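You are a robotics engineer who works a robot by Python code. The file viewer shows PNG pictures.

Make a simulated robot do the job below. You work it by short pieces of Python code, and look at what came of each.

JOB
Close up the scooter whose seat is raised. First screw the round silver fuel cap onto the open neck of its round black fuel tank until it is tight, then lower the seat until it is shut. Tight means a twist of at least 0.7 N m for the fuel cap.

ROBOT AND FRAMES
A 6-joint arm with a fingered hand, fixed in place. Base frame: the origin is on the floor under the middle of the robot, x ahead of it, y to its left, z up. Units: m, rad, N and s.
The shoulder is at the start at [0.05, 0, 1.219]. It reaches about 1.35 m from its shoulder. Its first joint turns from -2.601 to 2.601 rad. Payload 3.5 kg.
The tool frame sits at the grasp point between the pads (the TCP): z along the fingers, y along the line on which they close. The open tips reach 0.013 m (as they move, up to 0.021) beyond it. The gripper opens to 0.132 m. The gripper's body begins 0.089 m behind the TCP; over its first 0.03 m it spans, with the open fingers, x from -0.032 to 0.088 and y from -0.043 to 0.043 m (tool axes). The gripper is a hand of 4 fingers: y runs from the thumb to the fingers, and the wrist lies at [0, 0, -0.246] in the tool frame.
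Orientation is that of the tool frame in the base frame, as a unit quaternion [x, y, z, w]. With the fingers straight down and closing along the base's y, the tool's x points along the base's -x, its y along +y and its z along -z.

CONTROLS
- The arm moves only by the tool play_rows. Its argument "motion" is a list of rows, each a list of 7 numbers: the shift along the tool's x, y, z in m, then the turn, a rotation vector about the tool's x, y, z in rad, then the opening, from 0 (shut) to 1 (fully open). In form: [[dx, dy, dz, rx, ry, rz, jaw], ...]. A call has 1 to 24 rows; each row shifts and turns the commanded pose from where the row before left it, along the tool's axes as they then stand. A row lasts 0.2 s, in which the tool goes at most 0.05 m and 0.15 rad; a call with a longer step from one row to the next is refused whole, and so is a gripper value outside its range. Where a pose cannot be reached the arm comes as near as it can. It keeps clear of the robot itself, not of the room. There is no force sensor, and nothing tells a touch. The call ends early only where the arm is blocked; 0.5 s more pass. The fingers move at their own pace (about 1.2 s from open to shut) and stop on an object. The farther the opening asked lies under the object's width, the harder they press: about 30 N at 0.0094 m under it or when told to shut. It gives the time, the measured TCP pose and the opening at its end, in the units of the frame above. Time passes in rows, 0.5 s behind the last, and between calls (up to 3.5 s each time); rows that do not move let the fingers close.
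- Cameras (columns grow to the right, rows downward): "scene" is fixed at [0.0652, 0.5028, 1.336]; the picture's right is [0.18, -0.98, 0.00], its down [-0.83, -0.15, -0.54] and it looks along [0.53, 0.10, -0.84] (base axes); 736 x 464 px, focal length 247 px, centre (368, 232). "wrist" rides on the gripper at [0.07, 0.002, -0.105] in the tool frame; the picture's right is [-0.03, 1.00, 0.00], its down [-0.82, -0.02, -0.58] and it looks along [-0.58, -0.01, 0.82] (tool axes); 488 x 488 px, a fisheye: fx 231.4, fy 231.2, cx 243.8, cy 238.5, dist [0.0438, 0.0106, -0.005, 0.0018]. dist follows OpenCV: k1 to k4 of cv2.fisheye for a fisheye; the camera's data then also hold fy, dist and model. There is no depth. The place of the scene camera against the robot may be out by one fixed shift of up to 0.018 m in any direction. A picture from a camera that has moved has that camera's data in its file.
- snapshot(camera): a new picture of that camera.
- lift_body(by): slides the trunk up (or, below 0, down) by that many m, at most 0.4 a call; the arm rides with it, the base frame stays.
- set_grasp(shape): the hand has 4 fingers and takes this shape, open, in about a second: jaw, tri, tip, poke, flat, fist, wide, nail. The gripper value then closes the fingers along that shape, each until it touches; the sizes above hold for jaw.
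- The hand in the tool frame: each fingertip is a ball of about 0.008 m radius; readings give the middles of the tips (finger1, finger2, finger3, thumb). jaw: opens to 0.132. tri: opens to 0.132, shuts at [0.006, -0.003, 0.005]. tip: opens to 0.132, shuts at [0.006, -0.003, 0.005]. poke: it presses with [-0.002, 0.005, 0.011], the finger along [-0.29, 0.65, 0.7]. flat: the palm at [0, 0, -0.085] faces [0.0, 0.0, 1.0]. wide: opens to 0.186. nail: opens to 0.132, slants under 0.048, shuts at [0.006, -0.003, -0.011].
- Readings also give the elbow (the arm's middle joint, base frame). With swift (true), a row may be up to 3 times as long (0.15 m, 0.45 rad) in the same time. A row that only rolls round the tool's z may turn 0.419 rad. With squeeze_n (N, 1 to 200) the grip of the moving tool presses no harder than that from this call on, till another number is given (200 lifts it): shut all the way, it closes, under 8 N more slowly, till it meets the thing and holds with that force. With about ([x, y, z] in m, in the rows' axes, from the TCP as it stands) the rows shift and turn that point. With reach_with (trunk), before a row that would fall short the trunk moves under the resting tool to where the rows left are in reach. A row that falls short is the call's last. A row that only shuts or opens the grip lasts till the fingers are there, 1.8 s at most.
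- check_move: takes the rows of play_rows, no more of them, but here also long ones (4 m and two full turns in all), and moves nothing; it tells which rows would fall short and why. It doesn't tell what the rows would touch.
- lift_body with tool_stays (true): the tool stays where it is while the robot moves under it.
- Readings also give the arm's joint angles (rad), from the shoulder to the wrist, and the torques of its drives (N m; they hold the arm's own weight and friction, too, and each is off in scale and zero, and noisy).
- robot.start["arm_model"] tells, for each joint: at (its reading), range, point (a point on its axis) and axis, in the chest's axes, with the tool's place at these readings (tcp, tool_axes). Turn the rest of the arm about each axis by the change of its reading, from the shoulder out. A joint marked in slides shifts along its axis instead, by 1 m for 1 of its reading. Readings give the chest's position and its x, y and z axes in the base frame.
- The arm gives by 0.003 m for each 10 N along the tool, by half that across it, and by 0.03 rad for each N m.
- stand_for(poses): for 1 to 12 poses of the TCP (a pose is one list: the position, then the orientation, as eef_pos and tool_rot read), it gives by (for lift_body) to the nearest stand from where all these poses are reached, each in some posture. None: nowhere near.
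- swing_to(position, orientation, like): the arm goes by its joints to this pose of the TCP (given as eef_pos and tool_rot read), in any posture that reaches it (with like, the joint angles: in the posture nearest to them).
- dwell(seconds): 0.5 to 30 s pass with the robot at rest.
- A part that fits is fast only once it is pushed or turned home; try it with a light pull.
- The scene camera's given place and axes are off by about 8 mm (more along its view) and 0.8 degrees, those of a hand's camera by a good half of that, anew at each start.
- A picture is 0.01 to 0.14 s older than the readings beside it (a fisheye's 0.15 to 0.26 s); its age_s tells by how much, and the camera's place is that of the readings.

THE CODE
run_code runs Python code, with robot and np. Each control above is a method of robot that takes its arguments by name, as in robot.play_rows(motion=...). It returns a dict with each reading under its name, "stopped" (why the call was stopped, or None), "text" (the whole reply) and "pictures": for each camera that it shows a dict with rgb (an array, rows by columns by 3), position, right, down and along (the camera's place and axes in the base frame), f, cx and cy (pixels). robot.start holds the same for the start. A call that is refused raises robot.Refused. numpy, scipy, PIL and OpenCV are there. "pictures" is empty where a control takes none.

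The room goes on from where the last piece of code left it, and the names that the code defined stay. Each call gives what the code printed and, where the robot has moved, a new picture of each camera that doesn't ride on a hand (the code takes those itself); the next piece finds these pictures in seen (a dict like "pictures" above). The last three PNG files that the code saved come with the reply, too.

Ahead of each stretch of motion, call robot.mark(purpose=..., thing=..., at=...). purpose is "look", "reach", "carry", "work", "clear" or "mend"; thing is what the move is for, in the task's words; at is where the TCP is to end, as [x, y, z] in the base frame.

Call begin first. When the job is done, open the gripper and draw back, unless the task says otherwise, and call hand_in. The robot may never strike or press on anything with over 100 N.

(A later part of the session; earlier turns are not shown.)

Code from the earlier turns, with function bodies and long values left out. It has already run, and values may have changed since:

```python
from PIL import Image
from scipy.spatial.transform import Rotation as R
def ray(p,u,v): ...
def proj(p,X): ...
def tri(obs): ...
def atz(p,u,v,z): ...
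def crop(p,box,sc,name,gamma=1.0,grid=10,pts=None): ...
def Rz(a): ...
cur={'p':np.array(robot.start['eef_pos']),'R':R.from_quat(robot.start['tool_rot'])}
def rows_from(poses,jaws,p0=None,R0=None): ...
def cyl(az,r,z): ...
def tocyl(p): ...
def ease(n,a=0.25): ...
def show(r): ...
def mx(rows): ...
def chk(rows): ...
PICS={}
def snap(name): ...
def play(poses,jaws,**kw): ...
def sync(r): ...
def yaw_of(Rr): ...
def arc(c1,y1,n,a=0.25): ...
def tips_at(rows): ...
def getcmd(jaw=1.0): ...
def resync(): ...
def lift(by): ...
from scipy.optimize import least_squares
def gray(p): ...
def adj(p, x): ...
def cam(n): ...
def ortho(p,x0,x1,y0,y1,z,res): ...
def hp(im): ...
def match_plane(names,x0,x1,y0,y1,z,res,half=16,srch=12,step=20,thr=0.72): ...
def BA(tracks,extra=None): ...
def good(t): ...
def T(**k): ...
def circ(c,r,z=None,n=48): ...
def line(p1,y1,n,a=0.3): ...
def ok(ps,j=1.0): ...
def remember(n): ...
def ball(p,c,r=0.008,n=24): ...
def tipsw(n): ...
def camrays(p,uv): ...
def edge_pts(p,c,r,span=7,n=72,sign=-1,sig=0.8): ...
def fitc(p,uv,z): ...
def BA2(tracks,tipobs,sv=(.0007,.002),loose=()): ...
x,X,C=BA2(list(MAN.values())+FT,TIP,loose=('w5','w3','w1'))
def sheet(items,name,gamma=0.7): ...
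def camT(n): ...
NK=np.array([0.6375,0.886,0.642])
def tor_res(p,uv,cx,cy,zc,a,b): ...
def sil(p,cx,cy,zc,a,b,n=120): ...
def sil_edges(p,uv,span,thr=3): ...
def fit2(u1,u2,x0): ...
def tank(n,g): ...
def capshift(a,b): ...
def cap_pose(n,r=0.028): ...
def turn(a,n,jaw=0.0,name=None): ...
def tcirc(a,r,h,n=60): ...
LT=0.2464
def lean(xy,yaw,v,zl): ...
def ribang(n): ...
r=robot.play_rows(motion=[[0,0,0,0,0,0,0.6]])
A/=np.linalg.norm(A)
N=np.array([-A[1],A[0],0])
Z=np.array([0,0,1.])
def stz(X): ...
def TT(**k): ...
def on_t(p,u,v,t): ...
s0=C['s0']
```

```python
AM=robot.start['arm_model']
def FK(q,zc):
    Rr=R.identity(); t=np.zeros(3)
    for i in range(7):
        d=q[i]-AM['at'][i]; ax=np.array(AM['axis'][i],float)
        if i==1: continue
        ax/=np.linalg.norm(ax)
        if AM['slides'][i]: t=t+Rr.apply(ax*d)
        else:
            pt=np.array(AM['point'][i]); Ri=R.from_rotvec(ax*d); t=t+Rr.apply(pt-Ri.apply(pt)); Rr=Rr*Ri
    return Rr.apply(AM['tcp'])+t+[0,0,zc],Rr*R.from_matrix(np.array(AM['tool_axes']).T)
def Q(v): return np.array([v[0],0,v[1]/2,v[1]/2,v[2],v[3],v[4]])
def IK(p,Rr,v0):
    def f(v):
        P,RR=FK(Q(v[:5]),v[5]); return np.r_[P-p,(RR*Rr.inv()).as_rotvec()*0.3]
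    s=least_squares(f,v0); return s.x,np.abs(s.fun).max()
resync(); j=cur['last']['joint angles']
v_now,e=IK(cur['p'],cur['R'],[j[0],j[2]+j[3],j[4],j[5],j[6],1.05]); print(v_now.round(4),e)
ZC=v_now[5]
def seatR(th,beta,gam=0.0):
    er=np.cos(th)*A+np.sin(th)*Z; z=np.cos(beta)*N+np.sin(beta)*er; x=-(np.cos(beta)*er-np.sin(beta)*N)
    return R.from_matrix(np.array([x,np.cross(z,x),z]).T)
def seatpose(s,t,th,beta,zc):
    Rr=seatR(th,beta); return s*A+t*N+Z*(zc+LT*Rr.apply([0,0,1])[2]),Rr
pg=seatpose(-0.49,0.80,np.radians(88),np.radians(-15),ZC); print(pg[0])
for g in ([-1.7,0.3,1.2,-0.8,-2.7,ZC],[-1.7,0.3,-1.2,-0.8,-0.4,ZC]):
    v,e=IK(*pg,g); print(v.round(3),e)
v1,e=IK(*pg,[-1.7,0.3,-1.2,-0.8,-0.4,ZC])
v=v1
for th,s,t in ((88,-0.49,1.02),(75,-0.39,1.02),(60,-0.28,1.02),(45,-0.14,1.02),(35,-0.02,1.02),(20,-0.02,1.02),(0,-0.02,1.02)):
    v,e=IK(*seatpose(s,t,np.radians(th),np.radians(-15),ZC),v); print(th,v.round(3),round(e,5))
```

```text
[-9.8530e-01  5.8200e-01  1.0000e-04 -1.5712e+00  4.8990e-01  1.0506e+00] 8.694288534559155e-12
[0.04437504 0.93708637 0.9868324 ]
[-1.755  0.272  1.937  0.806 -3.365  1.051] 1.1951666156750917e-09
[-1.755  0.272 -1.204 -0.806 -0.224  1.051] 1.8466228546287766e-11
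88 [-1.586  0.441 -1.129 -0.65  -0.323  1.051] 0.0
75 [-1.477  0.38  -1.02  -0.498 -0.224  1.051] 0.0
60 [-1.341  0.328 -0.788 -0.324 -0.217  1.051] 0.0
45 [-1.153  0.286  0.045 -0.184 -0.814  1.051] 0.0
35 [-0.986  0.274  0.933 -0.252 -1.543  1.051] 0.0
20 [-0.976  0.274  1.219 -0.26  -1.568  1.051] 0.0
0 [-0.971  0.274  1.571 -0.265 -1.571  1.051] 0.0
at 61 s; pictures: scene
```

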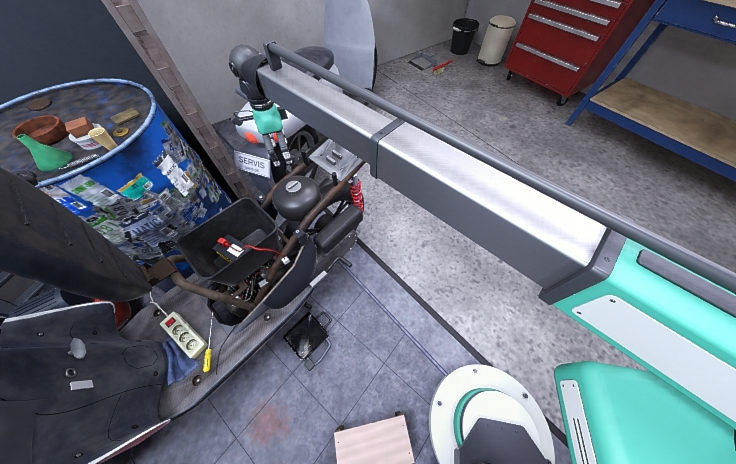

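```python
BETA=np.radians(-18)
pg=seatpose(-0.485,0.80,np.radians(88),BETA,ZC); v1,e=IK(*pg,v1); print(v1.round(3))
n=20; ps=[]
for s in ease(n,0.2):
    v=v_now+(v1-v_now)*s; k=1-(1-s)**2; v[1]=v_now[1]+(v1[1]-v_now[1])*k; ps.append(FK(Q(v[:5]),ZC))
print(np.array([stz(p) for p,_ in ps])[::2])
robot.mark(purpose='reach',thing='seat',at=[float(x) for x in (-0.485*A+1.02*N+Z*0.975).round(3)])
if ok(ps,1.0): play(ps,1.0)
```

```text
[-1.746  0.27  -1.131 -0.811 -0.277  1.051]
[[ 0.021  1.083  0.804]
 [-0.013  1.054  0.806]
 [-0.065  1.011  0.813]
 [-0.117  0.973  0.827]
 [-0.169  0.94   0.846]
 [-0.225  0.911  0.87 ]
 [-0.287  0.884  0.897]
 [-0.355  0.856  0.926]
 [-0.427  0.826  0.954]
 [-0.474  0.805  0.971]]
(20, np.float64(0.0428), np.float64(0.1417)) every row is in reach
{'stopped': None, 'time_s': 65.7, 'eef_pos': [0.047, 0.9336, 0.9751], 'tool_rot': [-0.37, 0.719, 0.288, 0.513], 'width': 0.1322, 'joint angles': [-1.747, 0.0, 0.129, 0.141, -1.131, -0.81, -0.278], 'joint torques': [-0.16, 0.16, -0.03, 0.05, -0.8, 0.41, 0.01], 'chest position': [0.0006, 0.0006, 1.0507]}
err [-0.0015 -0.0007  0.0006] [ 0.0007 -0.0009  0.0017]
at 66 s; pictures: scene
```

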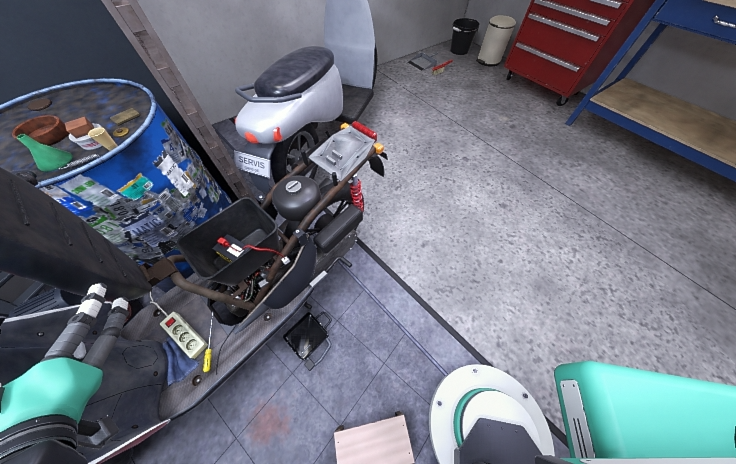

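```python
snap('w28'); remember('w28'); PICS['s5']=seen['scene']
a=(255*(PICS['w28']['rgb']/255.)**0.55).astype(np.uint8); Image.fromarray(a[::-1,::-1].copy()).resize((1220,1220),Image.BICUBIC).save('a.png')
```

```text
at 66 s; pictures: w28.png, a.png
```

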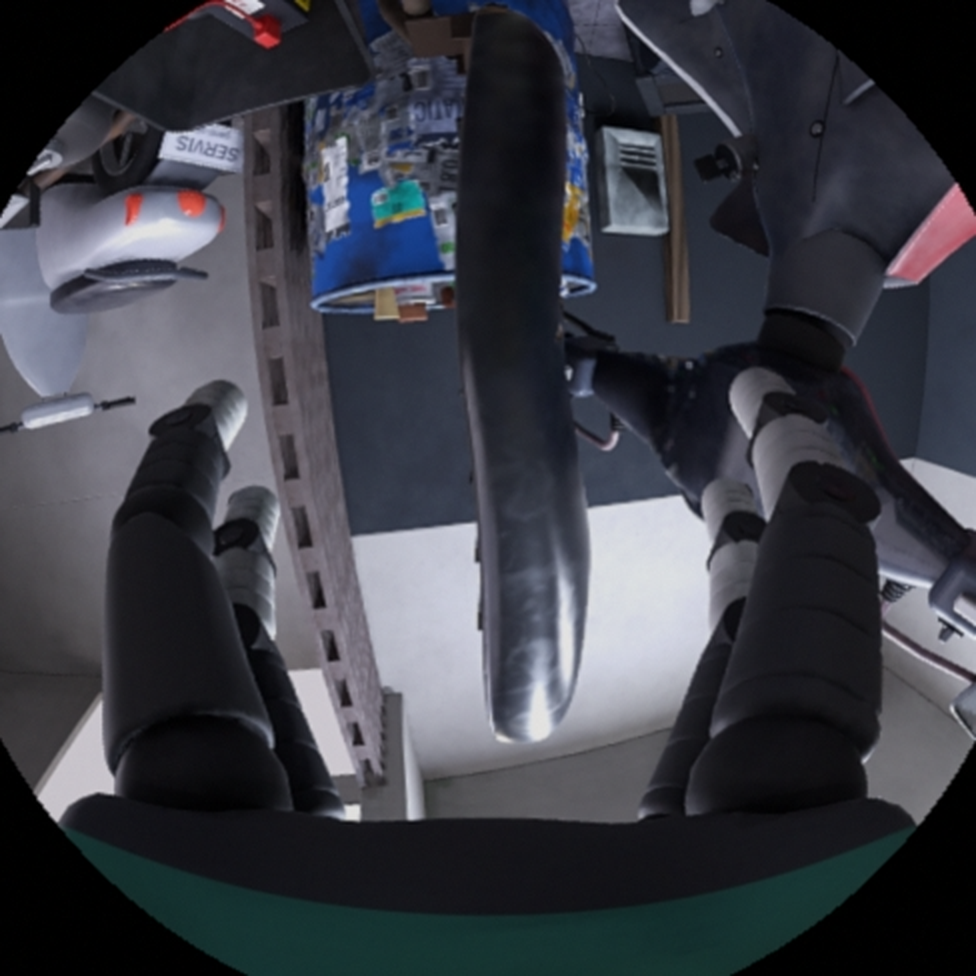

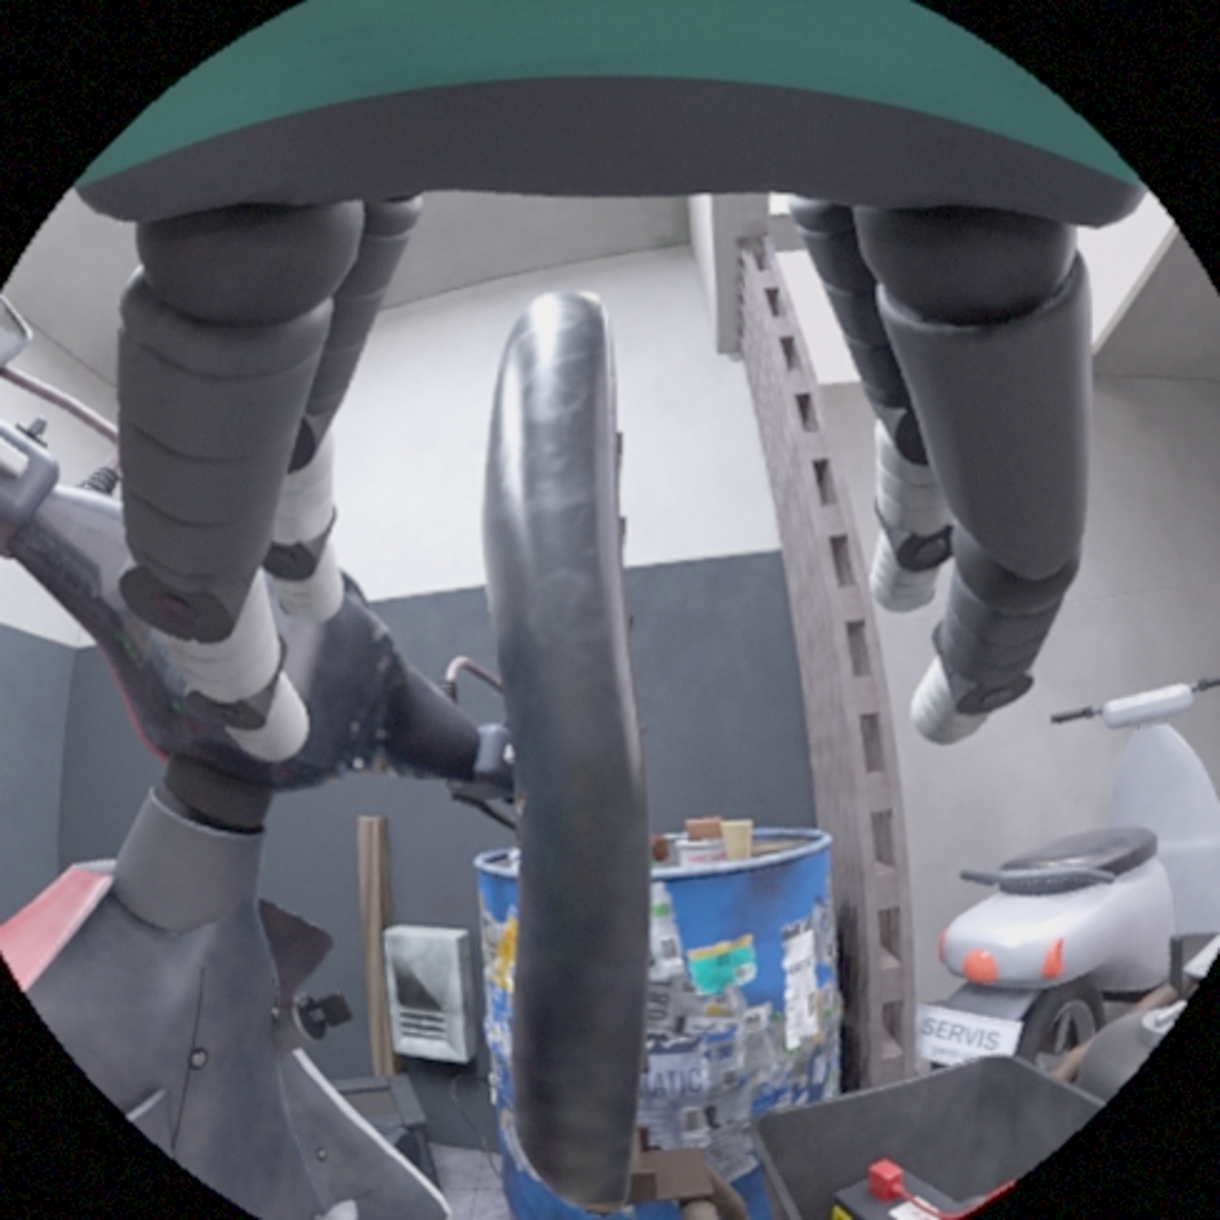

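```python
c28=cam('w28'); print(stz(c28['position']))
crop(c28,(190,0,330,190),7,'a.png',0.5)
crop(c28,(190,190,330,390),7,'b.png',0.6)
crop(cam('s5'),(0,150,170,330),7,'c.png',0.5)
```

```text
[-0.489  0.684  0.944]
at 66 s; pictures: a.png, b.png, c.png
```

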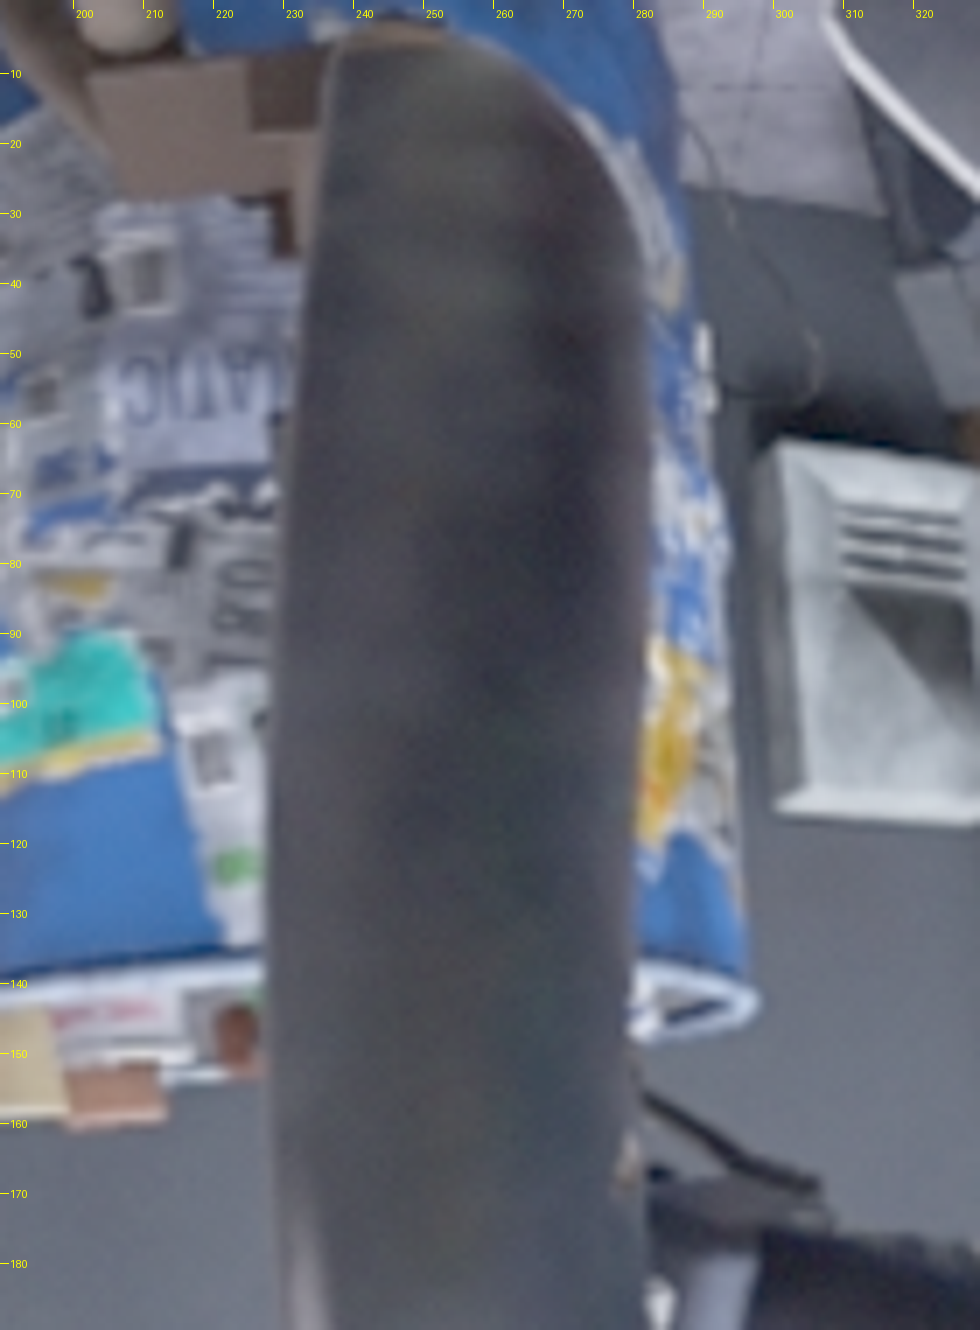

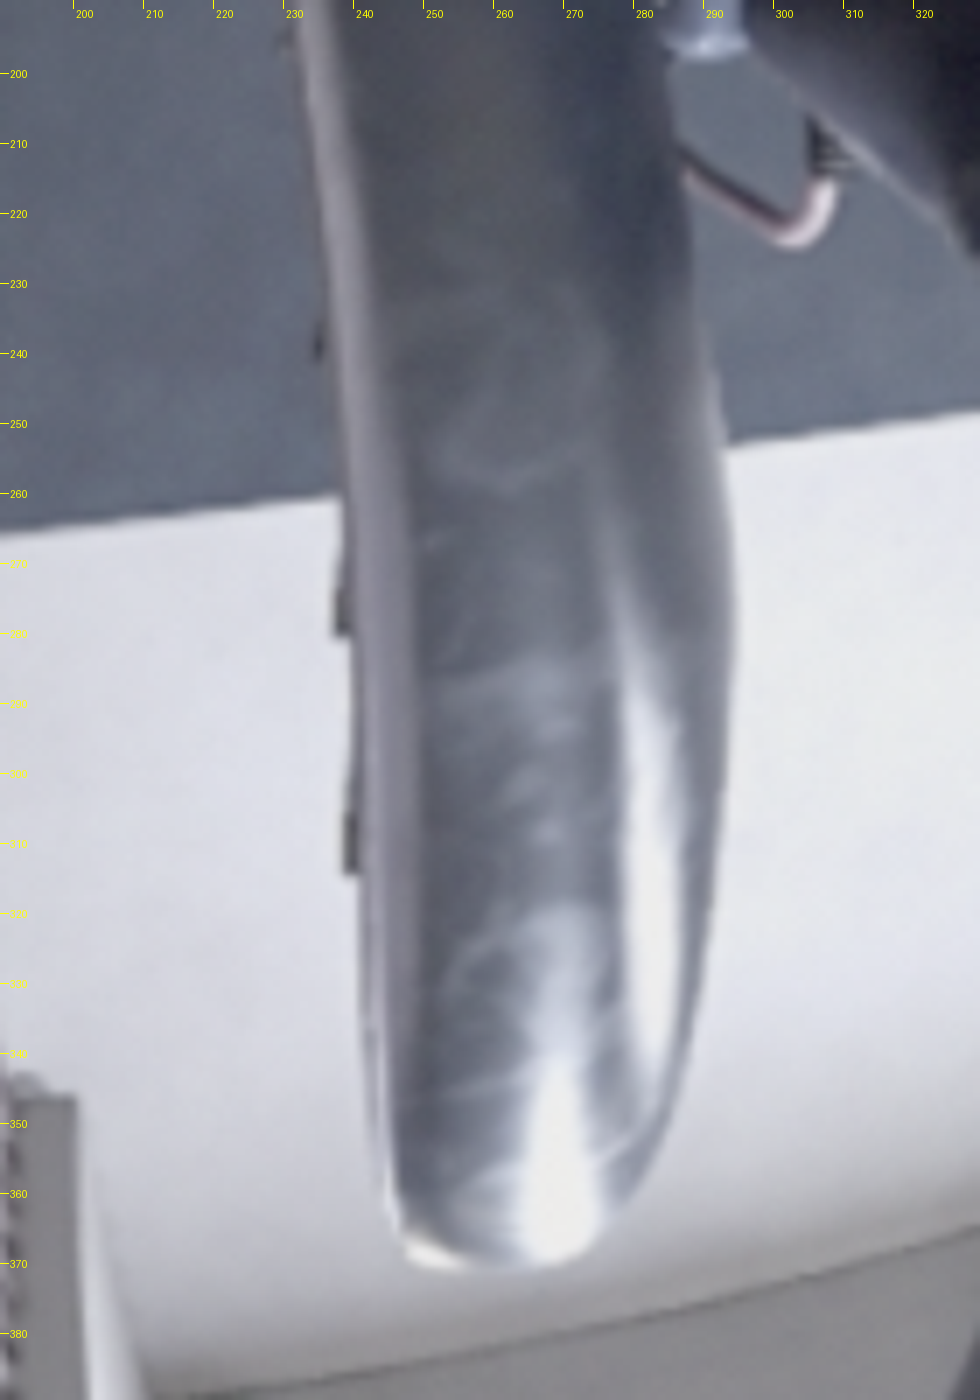

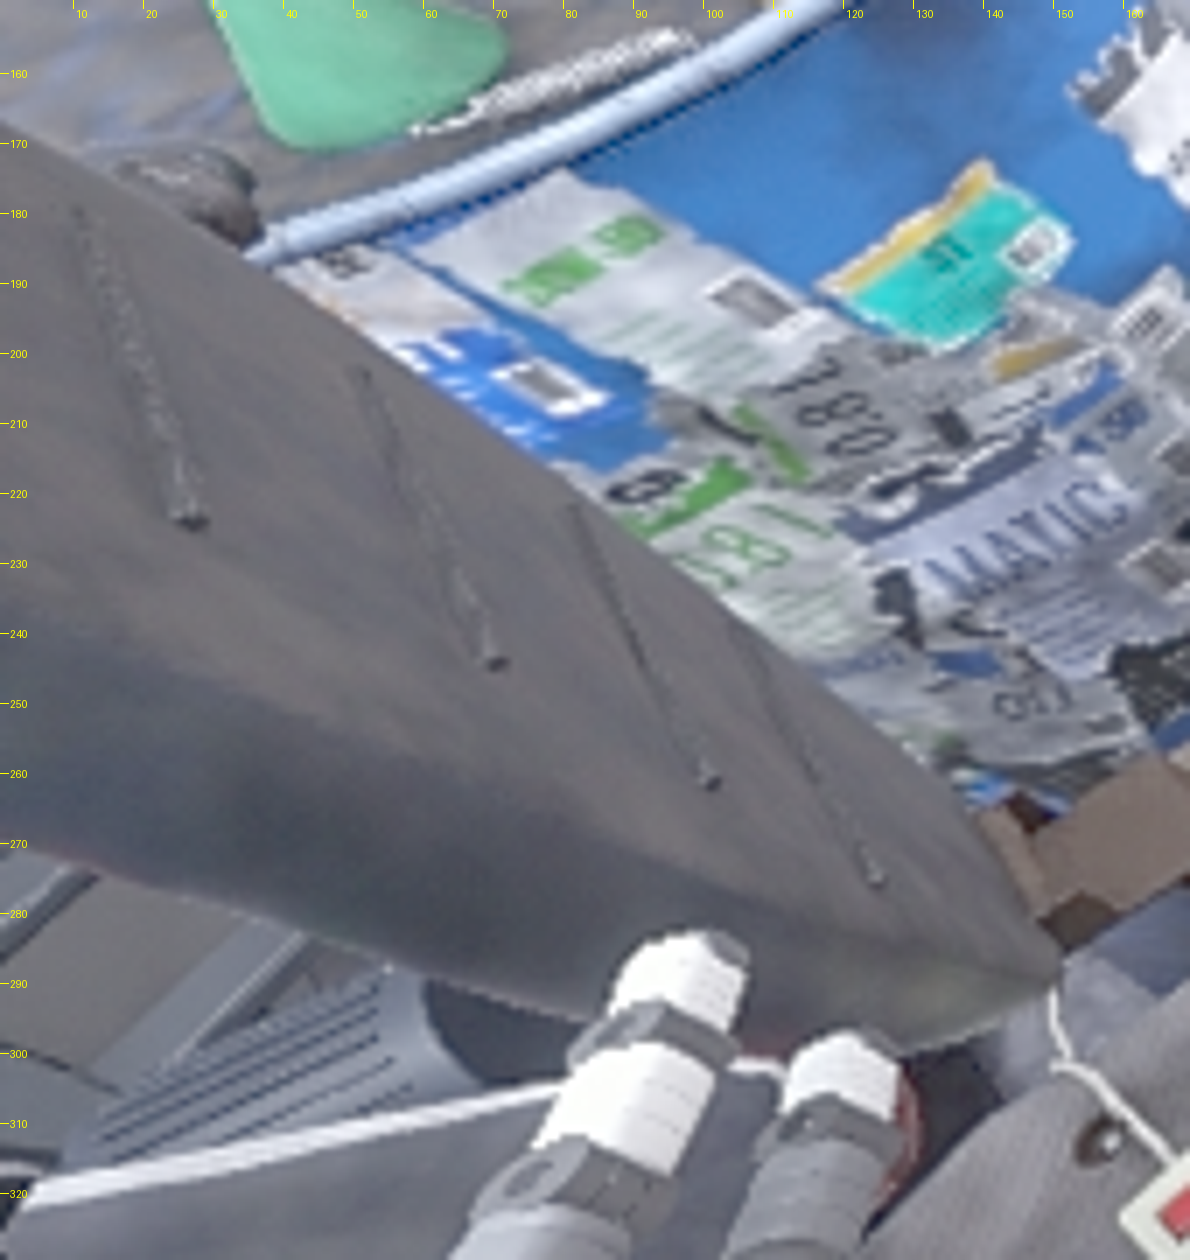

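```python
und=[(237,8),(233,45),(229,90),(227.5,130),(228.5,165),(231.5,195),(236.5,240),(239.5,280),(241,330),(245,362)]
top=[(272,19),(281,45),(282.5,75),(280,130),(280.5,165),(284,195),(290,240),(294.5,275),(290,325),(278,361)]
for u_,t_ in zip(und,top): print(on_t(c28,*u_,1.03),on_t(c28,*t_,1.05))
print('tip',[on_t(c28,262,371,t).tolist() for t in (1.03,1.06,1.1)])
# rib ends seen by the scene camera, against rib silhouettes in the wrist view
for uv in ((125,275.5),(101,261.5),(70.5,244.5),(26.5,224)):
    print(uv,[(t,on_t(s0,*uv,t).tolist(),proj(c28,(lambda o,d:o+d*(t-o@N)/(d@N))(*ray(s0,*uv)))[0].round(0).tolist()) for t in (1.02,1.04,1.06)])
def on_s(p,u,v,s):
    o,d=ray(p,u,v); return stz(o+d*(s-o@A)/(d@A))
for s_ in (-0.46,-0.47):
    print(s_,'near edge',[on_s(s0,*uv,s_).tolist() for uv in ((0,235),(45,253),(90,273),(125,285))])
    print(s_,'far edge',[on_s(s0,*uv,s_).tolist() for uv in ((0,166),(60,207),(120,250))])
    print(s_,'ribs',[(on_s(s0,*a,s_).tolist(),on_s(s0,*b,s_).tolist()) for a,b in (((26.5,224),(10,178)),((70.5,244.5),(51,202)))])
```

```text
[-0.491  1.03   0.681] [-0.546  1.05   0.691]
[-0.481  1.03   0.751] [-0.557  1.05   0.742]
[-0.472  1.03   0.825] [-0.555  1.05   0.796]
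[-0.466  1.03   0.886] [-0.545  1.05   0.886]
[-0.465  1.03   0.938] [-0.544  1.05   0.941]
[-0.466  1.03   0.983] [-0.548  1.05   0.989]
[-0.469  1.03   1.054] [-0.557  1.05   1.065]
[-0.469  1.03   1.124] [-0.566  1.05   1.131]
[-0.465  1.03   1.232] [-0.562  1.05   1.243]
[-0.468  1.03   1.321] [-0.54   1.05   1.346]
tip [[-0.503, 1.03, 1.354], [-0.504, 1.06, 1.389], [-0.506, 1.1, 1.436]]
(125, 275.5) [(1.02, [-0.464, 1.02, 0.781], [222.0, 61.0]), (1.04, [-0.472, 1.04, 0.762], [228.0, 55.0]), (1.06, [-0.481, 1.06, 0.743], [233.0, 50.0])]
(101, 261.5) [(1.02, [-0.459, 1.02, 0.849], [220.0, 104.0]), (1.04, [-0.467, 1.04, 0.832], [226.0, 96.0]), (1.06, [-0.475, 1.06, 0.815], [232.0, 90.0])]
(70.5, 244.5) [(1.02, [-0.454, 1.02, 0.916], [220.0, 150.0]), (1.04, [-0.462, 1.04, 0.902], [226.0, 141.0]), (1.06, [-0.47, 1.06, 0.887], [231.0, 134.0])]
(26.5, 224) [(1.02, [-0.455, 1.02, 0.986], [224.0, 198.0]), (1.04, [-0.463, 1.04, 0.974], [230.0, 189.0]), (1.06, [-0.471, 1.06, 0.962], [235.0, 180.0])]
-0.46 near edge [[-0.46, 0.961, 1.023], [-0.46, 0.963, 0.966], [-0.46, 0.958, 0.891], [-0.46, 0.968, 0.809]]
-0.46 far edge [[-0.46, 1.218, 0.988], [-0.46, 1.189, 0.887], [-0.46, 1.136, 0.752]]
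-0.46 ribs [([-0.46, 1.032, 0.978], [-0.46, 1.188, 0.977]), ([-0.46, 1.034, 0.906], [-0.46, 1.188, 0.905])]
-0.47 near edge [[-0.47, 0.983, 1.01], [-0.47, 0.985, 0.95], [-0.47, 0.98, 0.872], [-0.47, 0.99, 0.787]]
-0.47 far edge [[-0.47, 1.252, 0.974], [-0.47, 1.221, 0.868], [-0.47, 1.166, 0.728]]
-0.47 ribs [([-0.47, 1.057, 0.964], [-0.47, 1.22, 0.962]), ([-0.47, 1.06, 0.888], [-0.47, 1.22, 0.887])]
at 66 s; pictures: none, as the robot has not moved
```

```python
HS,HZ=-0.48,0.647
def fork(thd,t,m=0.0265,zc=None,beta=None):
    zc=ZC if zc is None else zc; beta=BETA if beta is None else beta
    th=np.radians(thd); z=zc+LT*np.sin(beta)*np.sin(th); r=(z-HZ-m*np.cos(th))/np.sin(th); s=HS+r*np.cos(th)-m*np.sin(th)
    return seatpose(s,t,th,beta,zc)
p0=stz(cur['p']); ps=[]
for k in ease(7,0.3):
    ps.append(seatpose(-0.485+(-0.503+0.485)*min(1,1.6*k),0.80+0.22*k,np.radians(88+2*k),BETA,ZC))
robot.mark(purpose='reach',thing='seat',at=[float(x) for x in ps[-1][0].round(3)])
if ok(ps,1.0):
    play(ps,1.0); snap('w29'); remember('w29')
```

```text
(7, np.float64(0.0425), np.float64(0.0067)) every row is in reach
{'stopped': None, 'time_s': 67.4, 'eef_pos': [0.1576, 1.126, 0.9754], 'tool_rot': [-0.377, 0.716, 0.276, 0.519], 'width': 0.1322, 'joint angles': [-1.597, 0.0, 0.22, 0.232, -1.063, -0.688, -0.403], 'joint torques': [-0.31, 0.13, -0.22, -0.12, -0.73, 0.44, 0.01], 'chest position': [0.0006, 0.0006, 1.0507]}
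err [ 0.0003 -0.0004  0.001 ] [ 0.0021  0.0033 -0.0018]
at 67 s; pictures: scene, w29.png
```

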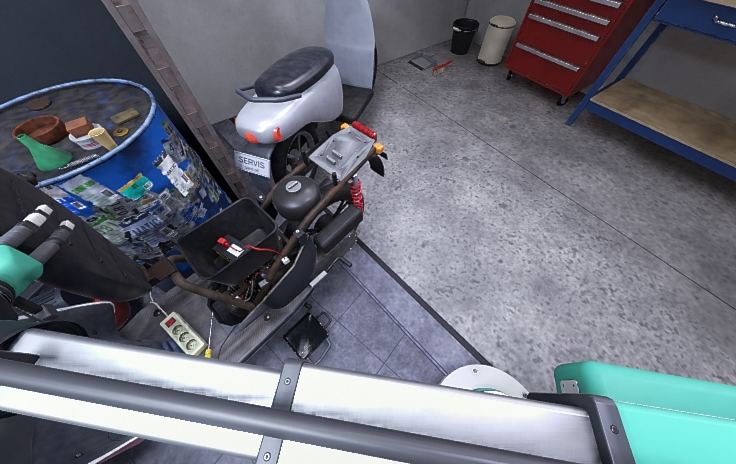

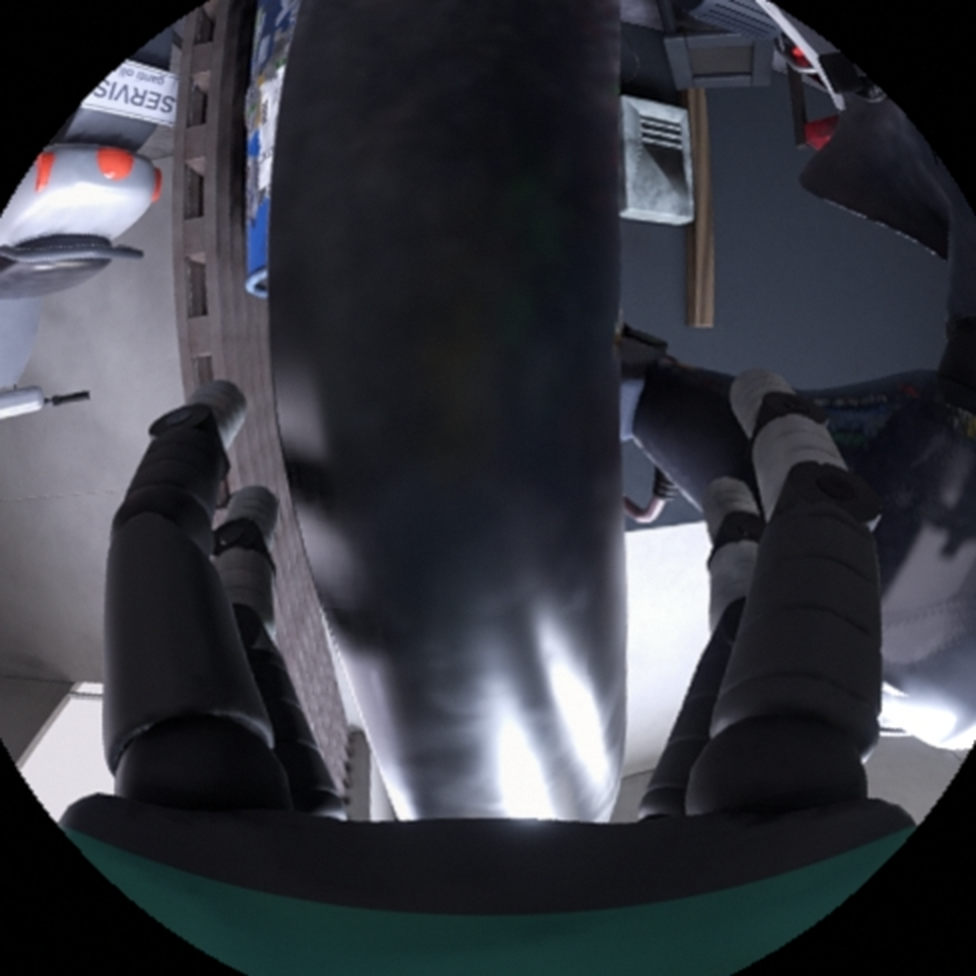

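```python
ps=[fork(90-20*k,1.02,m=0.023) for k in ease(8,0.3)]
robot.mark(purpose='work',thing='seat',at=[float(x) for x in ps[-1][0].round(3)])
if ok(ps,1.0):
    r=play(ps,1.0); print(r['fingertips']); snap('w30'); remember('w30')
```

```text
(8, np.float64(0.0205), np.float64(0.058)) every row is in reach
{'stopped': None, 'time_s': 69.5, 'eef_pos': [0.2569, 1.0551, 0.9805], 'tool_rot': [-0.276, 0.752, 0.399, 0.445], 'width': 0.1322, 'joint angles': [-1.457, 0.0, 0.18, 0.192, -0.888, -0.468, -0.248], 'joint torques': [-3.32, 0.12, 6.33, 6.1, -1.17, 2.31, -0.42], 'chest position': [0.0009, 0.0007, 1.0506]}
err [ 0.0009 -0.0042  0.0015] [ 0.0113  0.0088 -0.0058]
[[0.0184, 0.0742, 0.0054], [-0.0175, 0.074, 0.006], [-0.0178, -0.0772, 0.0041], [0.0179, -0.0746, 0.0043]]
at 69 s; pictures: scene, w30.png
```

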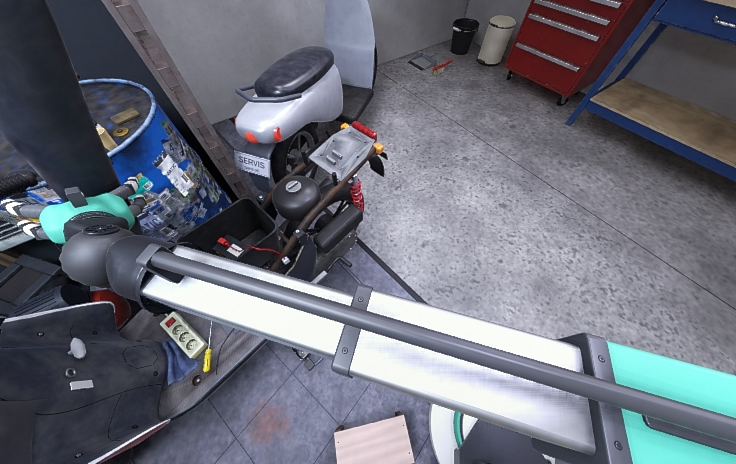

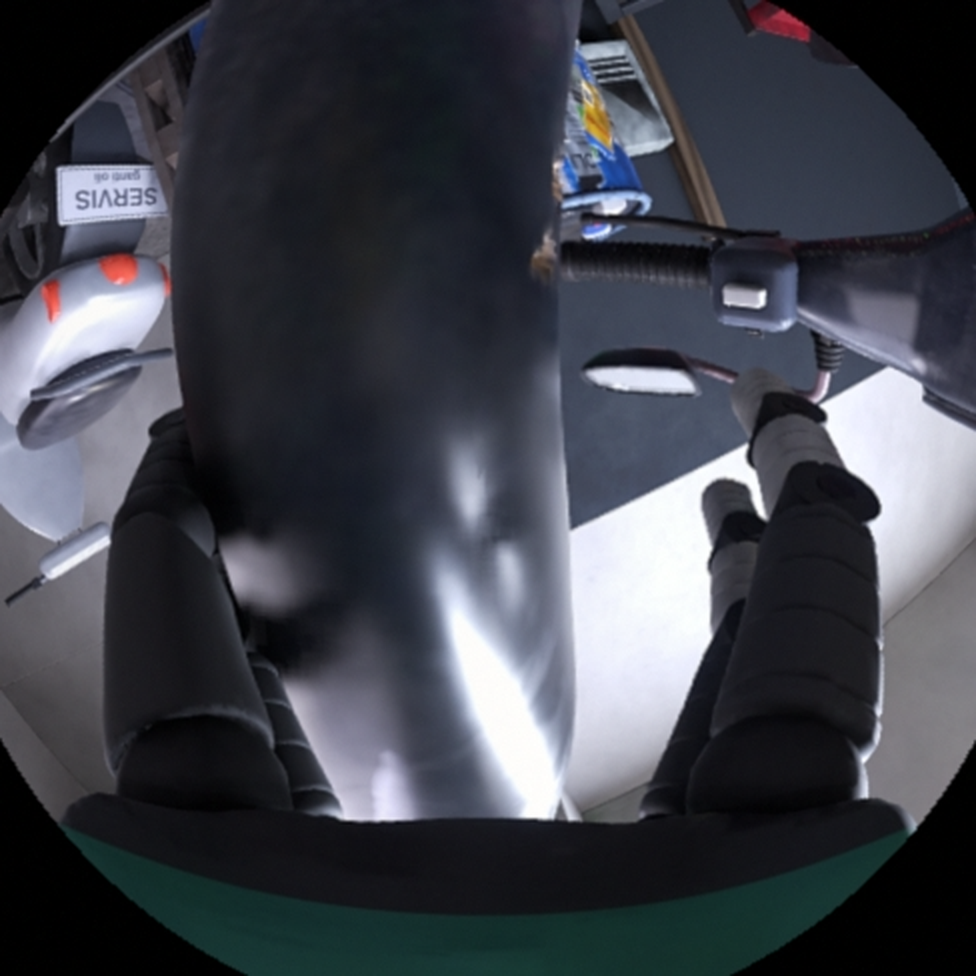

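```python
def theta(p,m=0.047):
    s,t,z=p@A,p@N,p[2]; d=np.hypot(s-HS,z-HZ); return round(np.degrees(np.arctan2(z-HZ,s-HS)-np.arcsin(m/d)),1),round(np.sqrt(d*d-m*m),3)
def sweep(s0_,s1_,r0,r1,n,zc,t0=1.02,t1=1.02):
    return [seatpose(s0_+(s1_-s0_)*k,t0+(t1-t0)*k,np.radians(r0+(r1-r0)*k),BETA,zc) for k in ease(n,0.3)]
sn=cur['p']@A; print(sn,theta(cur['p']))
ps=sweep(sn,-0.19,70,40,11,ZC); print([theta(p) for p,_ in ps])
v=np.array([-1.457,0.372,-0.888,-0.468,-0.248,ZC])
for p_ in ps: v,e=IK(*p_,v); print(v.round(2),end=';')
print()
robot.mark(purpose='work',thing='seat',at=[float(x) for x in (-0.05*A+1.02*N+0.725*Z).round(3)])
if ok(ps,1.0):
    r=play(ps,1.0); print(r['fingertips']); snap('w31'); remember('w31')
```

```text
-0.38363189599547437 (np.float64(66.0), np.float64(0.343))
[(np.float64(65.0), np.float64(0.345)), (np.float64(63.2), np.float64(0.35)), (np.float64(60.7), np.float64(0.358)), (np.float64(57.7), np.float64(0.369)), (np.float64(54.9), np.float64(0.382)), (np.float64(52.4), np.float64(0.396)), (np.float64(50.0), np.float64(0.412)), (np.float64(47.9), np.float64(0.428)), (np.float64(46.3), np.float64(0.441)), (np.float64(45.3), np.float64(0.451)), (np.float64(44.8), np.float64(0.456))]
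[-1.45  0.37 -0.86 -0.46 -0.27  1.05];[-1.43  0.37 -0.84 -0.44 -0.27  1.05];[-1.41  0.36 -0.79 -0.41 -0.27  1.05];[-1.38  0.34 -0.72 -0.37 -0.28  1.05];[-1.35  0.33 -0.64 -0.33 -0.31  1.05];[-1.32  0.32 -0.53 -0.29 -0.35  1.05];[-1.28  0.32 -0.4  -0.26 -0.42  1.05];[-1.25  0.31 -0.24 -0.23 -0.53  1.05];[-1.23  0.3  -0.09 -0.21 -0.64  1.05];[-1.21  0.3   0.03 -0.2  -0.72  1.05];[-1.2   0.3   0.1  -0.2  -0.77  1.05];
(11, np.float64(0.0238), np.float64(0.0637)) every row is in reach
{'stopped': None, 'time_s': 72.1, 'eef_pos': [0.4178, 0.9479, 1.001], 'tool_rot': [-0.114, 0.766, 0.555, 0.304], 'width': 0.1322, 'joint angles': [-1.197, 0.0, 0.141, 0.154, 0.103, -0.201, -0.756], 'joint torques': [-1.2, 0.16, 6.94, 6.71, -0.4, 4.12, -0.51], 'chest position': [0.0009, 0.0011, 1.0506]}
err [ 0.0016 -0.0025 -0.0006] [ 0.0078  0.0229 -0.0054]
[[0.0184, 0.0742, 0.0054], [-0.0175, 0.074, 0.006], [-0.0177, -0.0728, 0.0064], [0.0183, -0.0757, 0.0062]]
at 72 s; pictures: scene, w31.png
```

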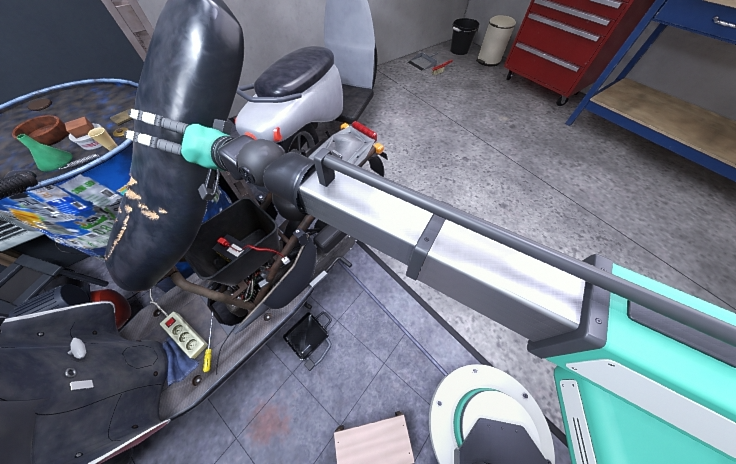

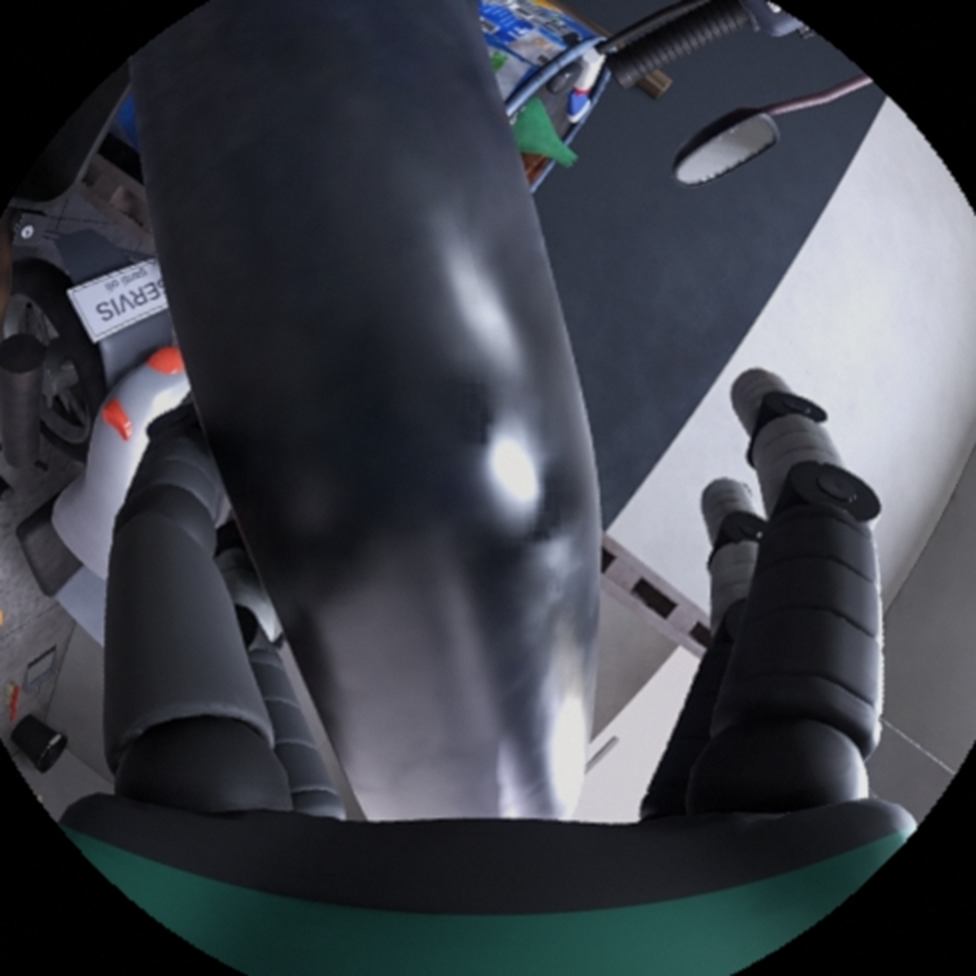

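```python
lift(-0.13)
v,e=IK(cur['p'],cur['R'],v); ZC=v[5]; print(v.round(3),e,theta(cur['p']))
ps=sweep(cur['p']@A,-0.05,40,12,9,ZC); print([theta(p) for p,_ in ps])
if ok(ps,1.0):
    r=play(ps,1.0); print(r['fingertips']); snap('w32'); remember('w32')
```

```text
{'stopped': None, 'time_s': 74.2, 'eef_pos': [0.4208, 0.9423, 0.8719], 'tool_rot': [-0.121, 0.764, 0.553, 0.309], 'width': 0.1314, 'joint angles': [-1.19, 0.0, 0.14, 0.152, 0.138, -0.201, -0.808], 'joint torques': [-16.43, 0.15, 13.36, 12.87, 0.73, 3.31, -0.13], 'chest position': [0.0004, -0.0013, 0.9212]}
cmd [0.416  0.9498 0.8724]
[-1.198  0.296  0.1   -0.2   -0.776  0.921] 2.8224993176007016e-11 (np.float64(30.5), np.float64(0.364))
[(np.float64(30.1), np.float64(0.37)), (np.float64(29.5), np.float64(0.382)), (np.float64(28.7), np.float64(0.401)), (np.float64(27.9), np.float64(0.421)), (np.float64(27.2), np.float64(0.441)), (np.float64(26.6), np.float64(0.461)), (np.float64(26.1), np.float64(0.48)), (np.float64(25.8), np.float64(0.493)), (np.float64(25.6), np.float64(0.499))]
(9, np.float64(0.0214), np.float64(0.0726)) every row is in reach
{'stopped': None, 'time_s': 76.5, 'eef_pos': [0.5323, 0.8705, 0.9044], 'tool_rot': [0.039, 0.727, 0.666, 0.163], 'width': 0.1319, 'joint angles': [-0.997, 0.0, 0.133, 0.143, 1.363, -0.286, -1.559], 'joint torques': [3.2, 0.16, 5.97, 5.8, 1.08, 1.78, -0.34], 'chest position': [0.0002, 0.0014, 0.921]}
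err [ 0.0003 -0.0012 -0.0008] [ 0.0079  0.0112 -0.0053]
[[0.0184, 0.0742, 0.0054], [-0.0175, 0.074, 0.006], [-0.0177, -0.0719, 0.007], [0.0191, -0.0799, 0.0035]]
at 76 s; pictures: scene, w32.png
```

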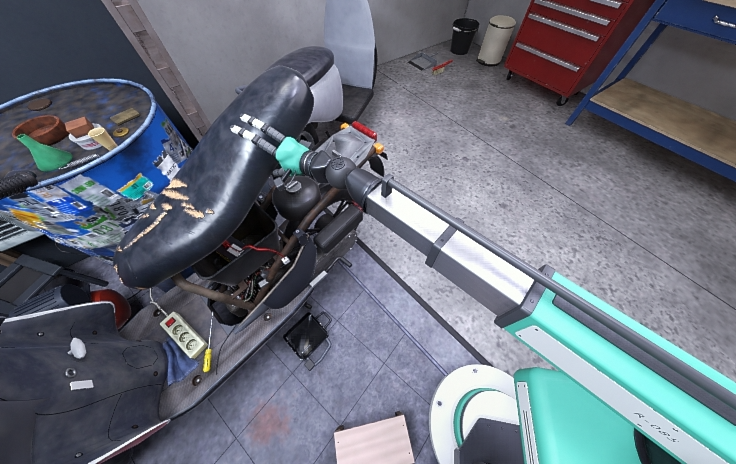

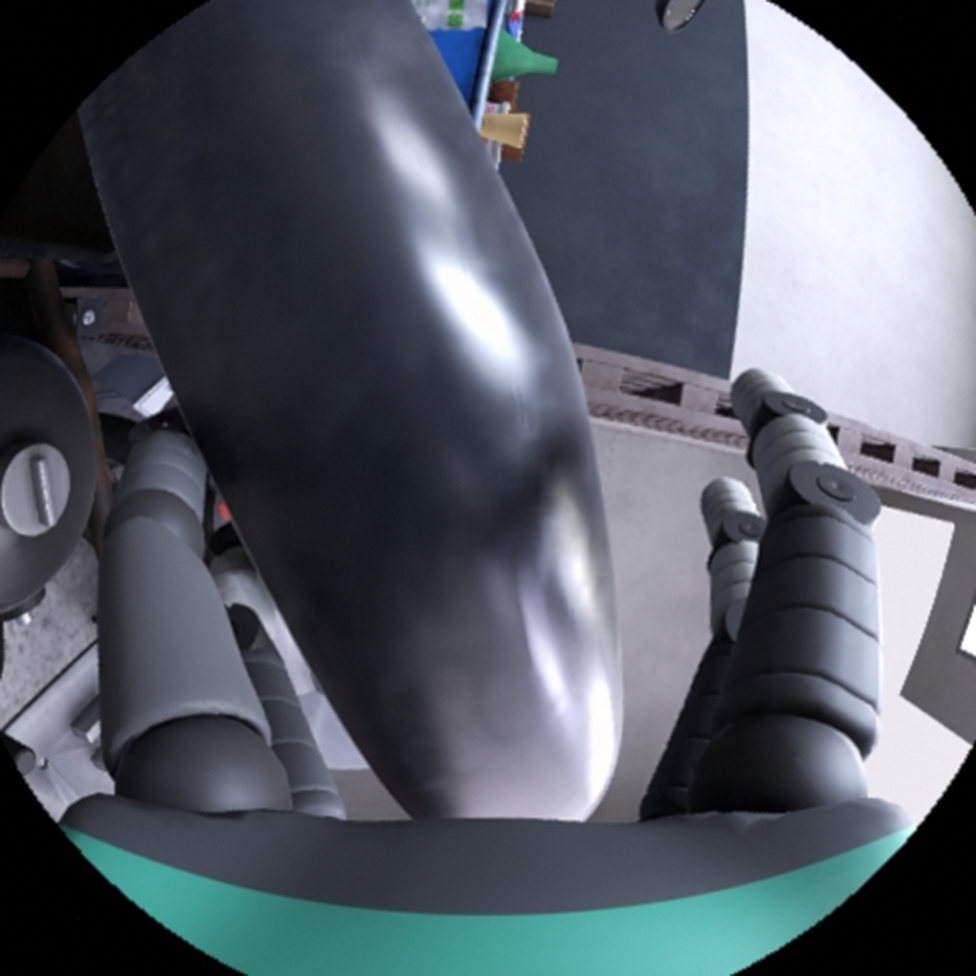

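```python
lift(-0.165); print(cur['last']['fingertips'],theta(cur['p'])); snap('w33'); remember('w33')
a=(255*(PICS['w33']['rgb']/255.)**0.55).astype(np.uint8); Image.fromarray(np.rot90(a,1).copy()).resize((1220,1220),Image.BICUBIC).save('a.png')
```

```text
{'stopped': None, 'time_s': 78.9, 'eef_pos': [0.5355, 0.8655, 0.7379], 'tool_rot': [0.033, 0.731, 0.661, 0.168], 'width': 0.1319, 'joint angles': [-0.99, 0.0, 0.131, 0.143, 1.337, -0.295, -1.552], 'joint torques': [-11.79, 0.13, 9.71, 9.43, 1.69, -0.79, 0.14], 'chest position': [-0.0001, 0.0001, 0.7555]}
cmd [0.5326 0.8717 0.74  ]
[[0.0184, 0.0742, 0.0054], [-0.0175, 0.074, 0.006], [-0.0173, -0.0787, 0.0033], [0.0186, -0.0712, 0.0072]] (np.float64(6.1), np.float64(0.438))
at 79 s; pictures: scene, w33.png, a.png
```

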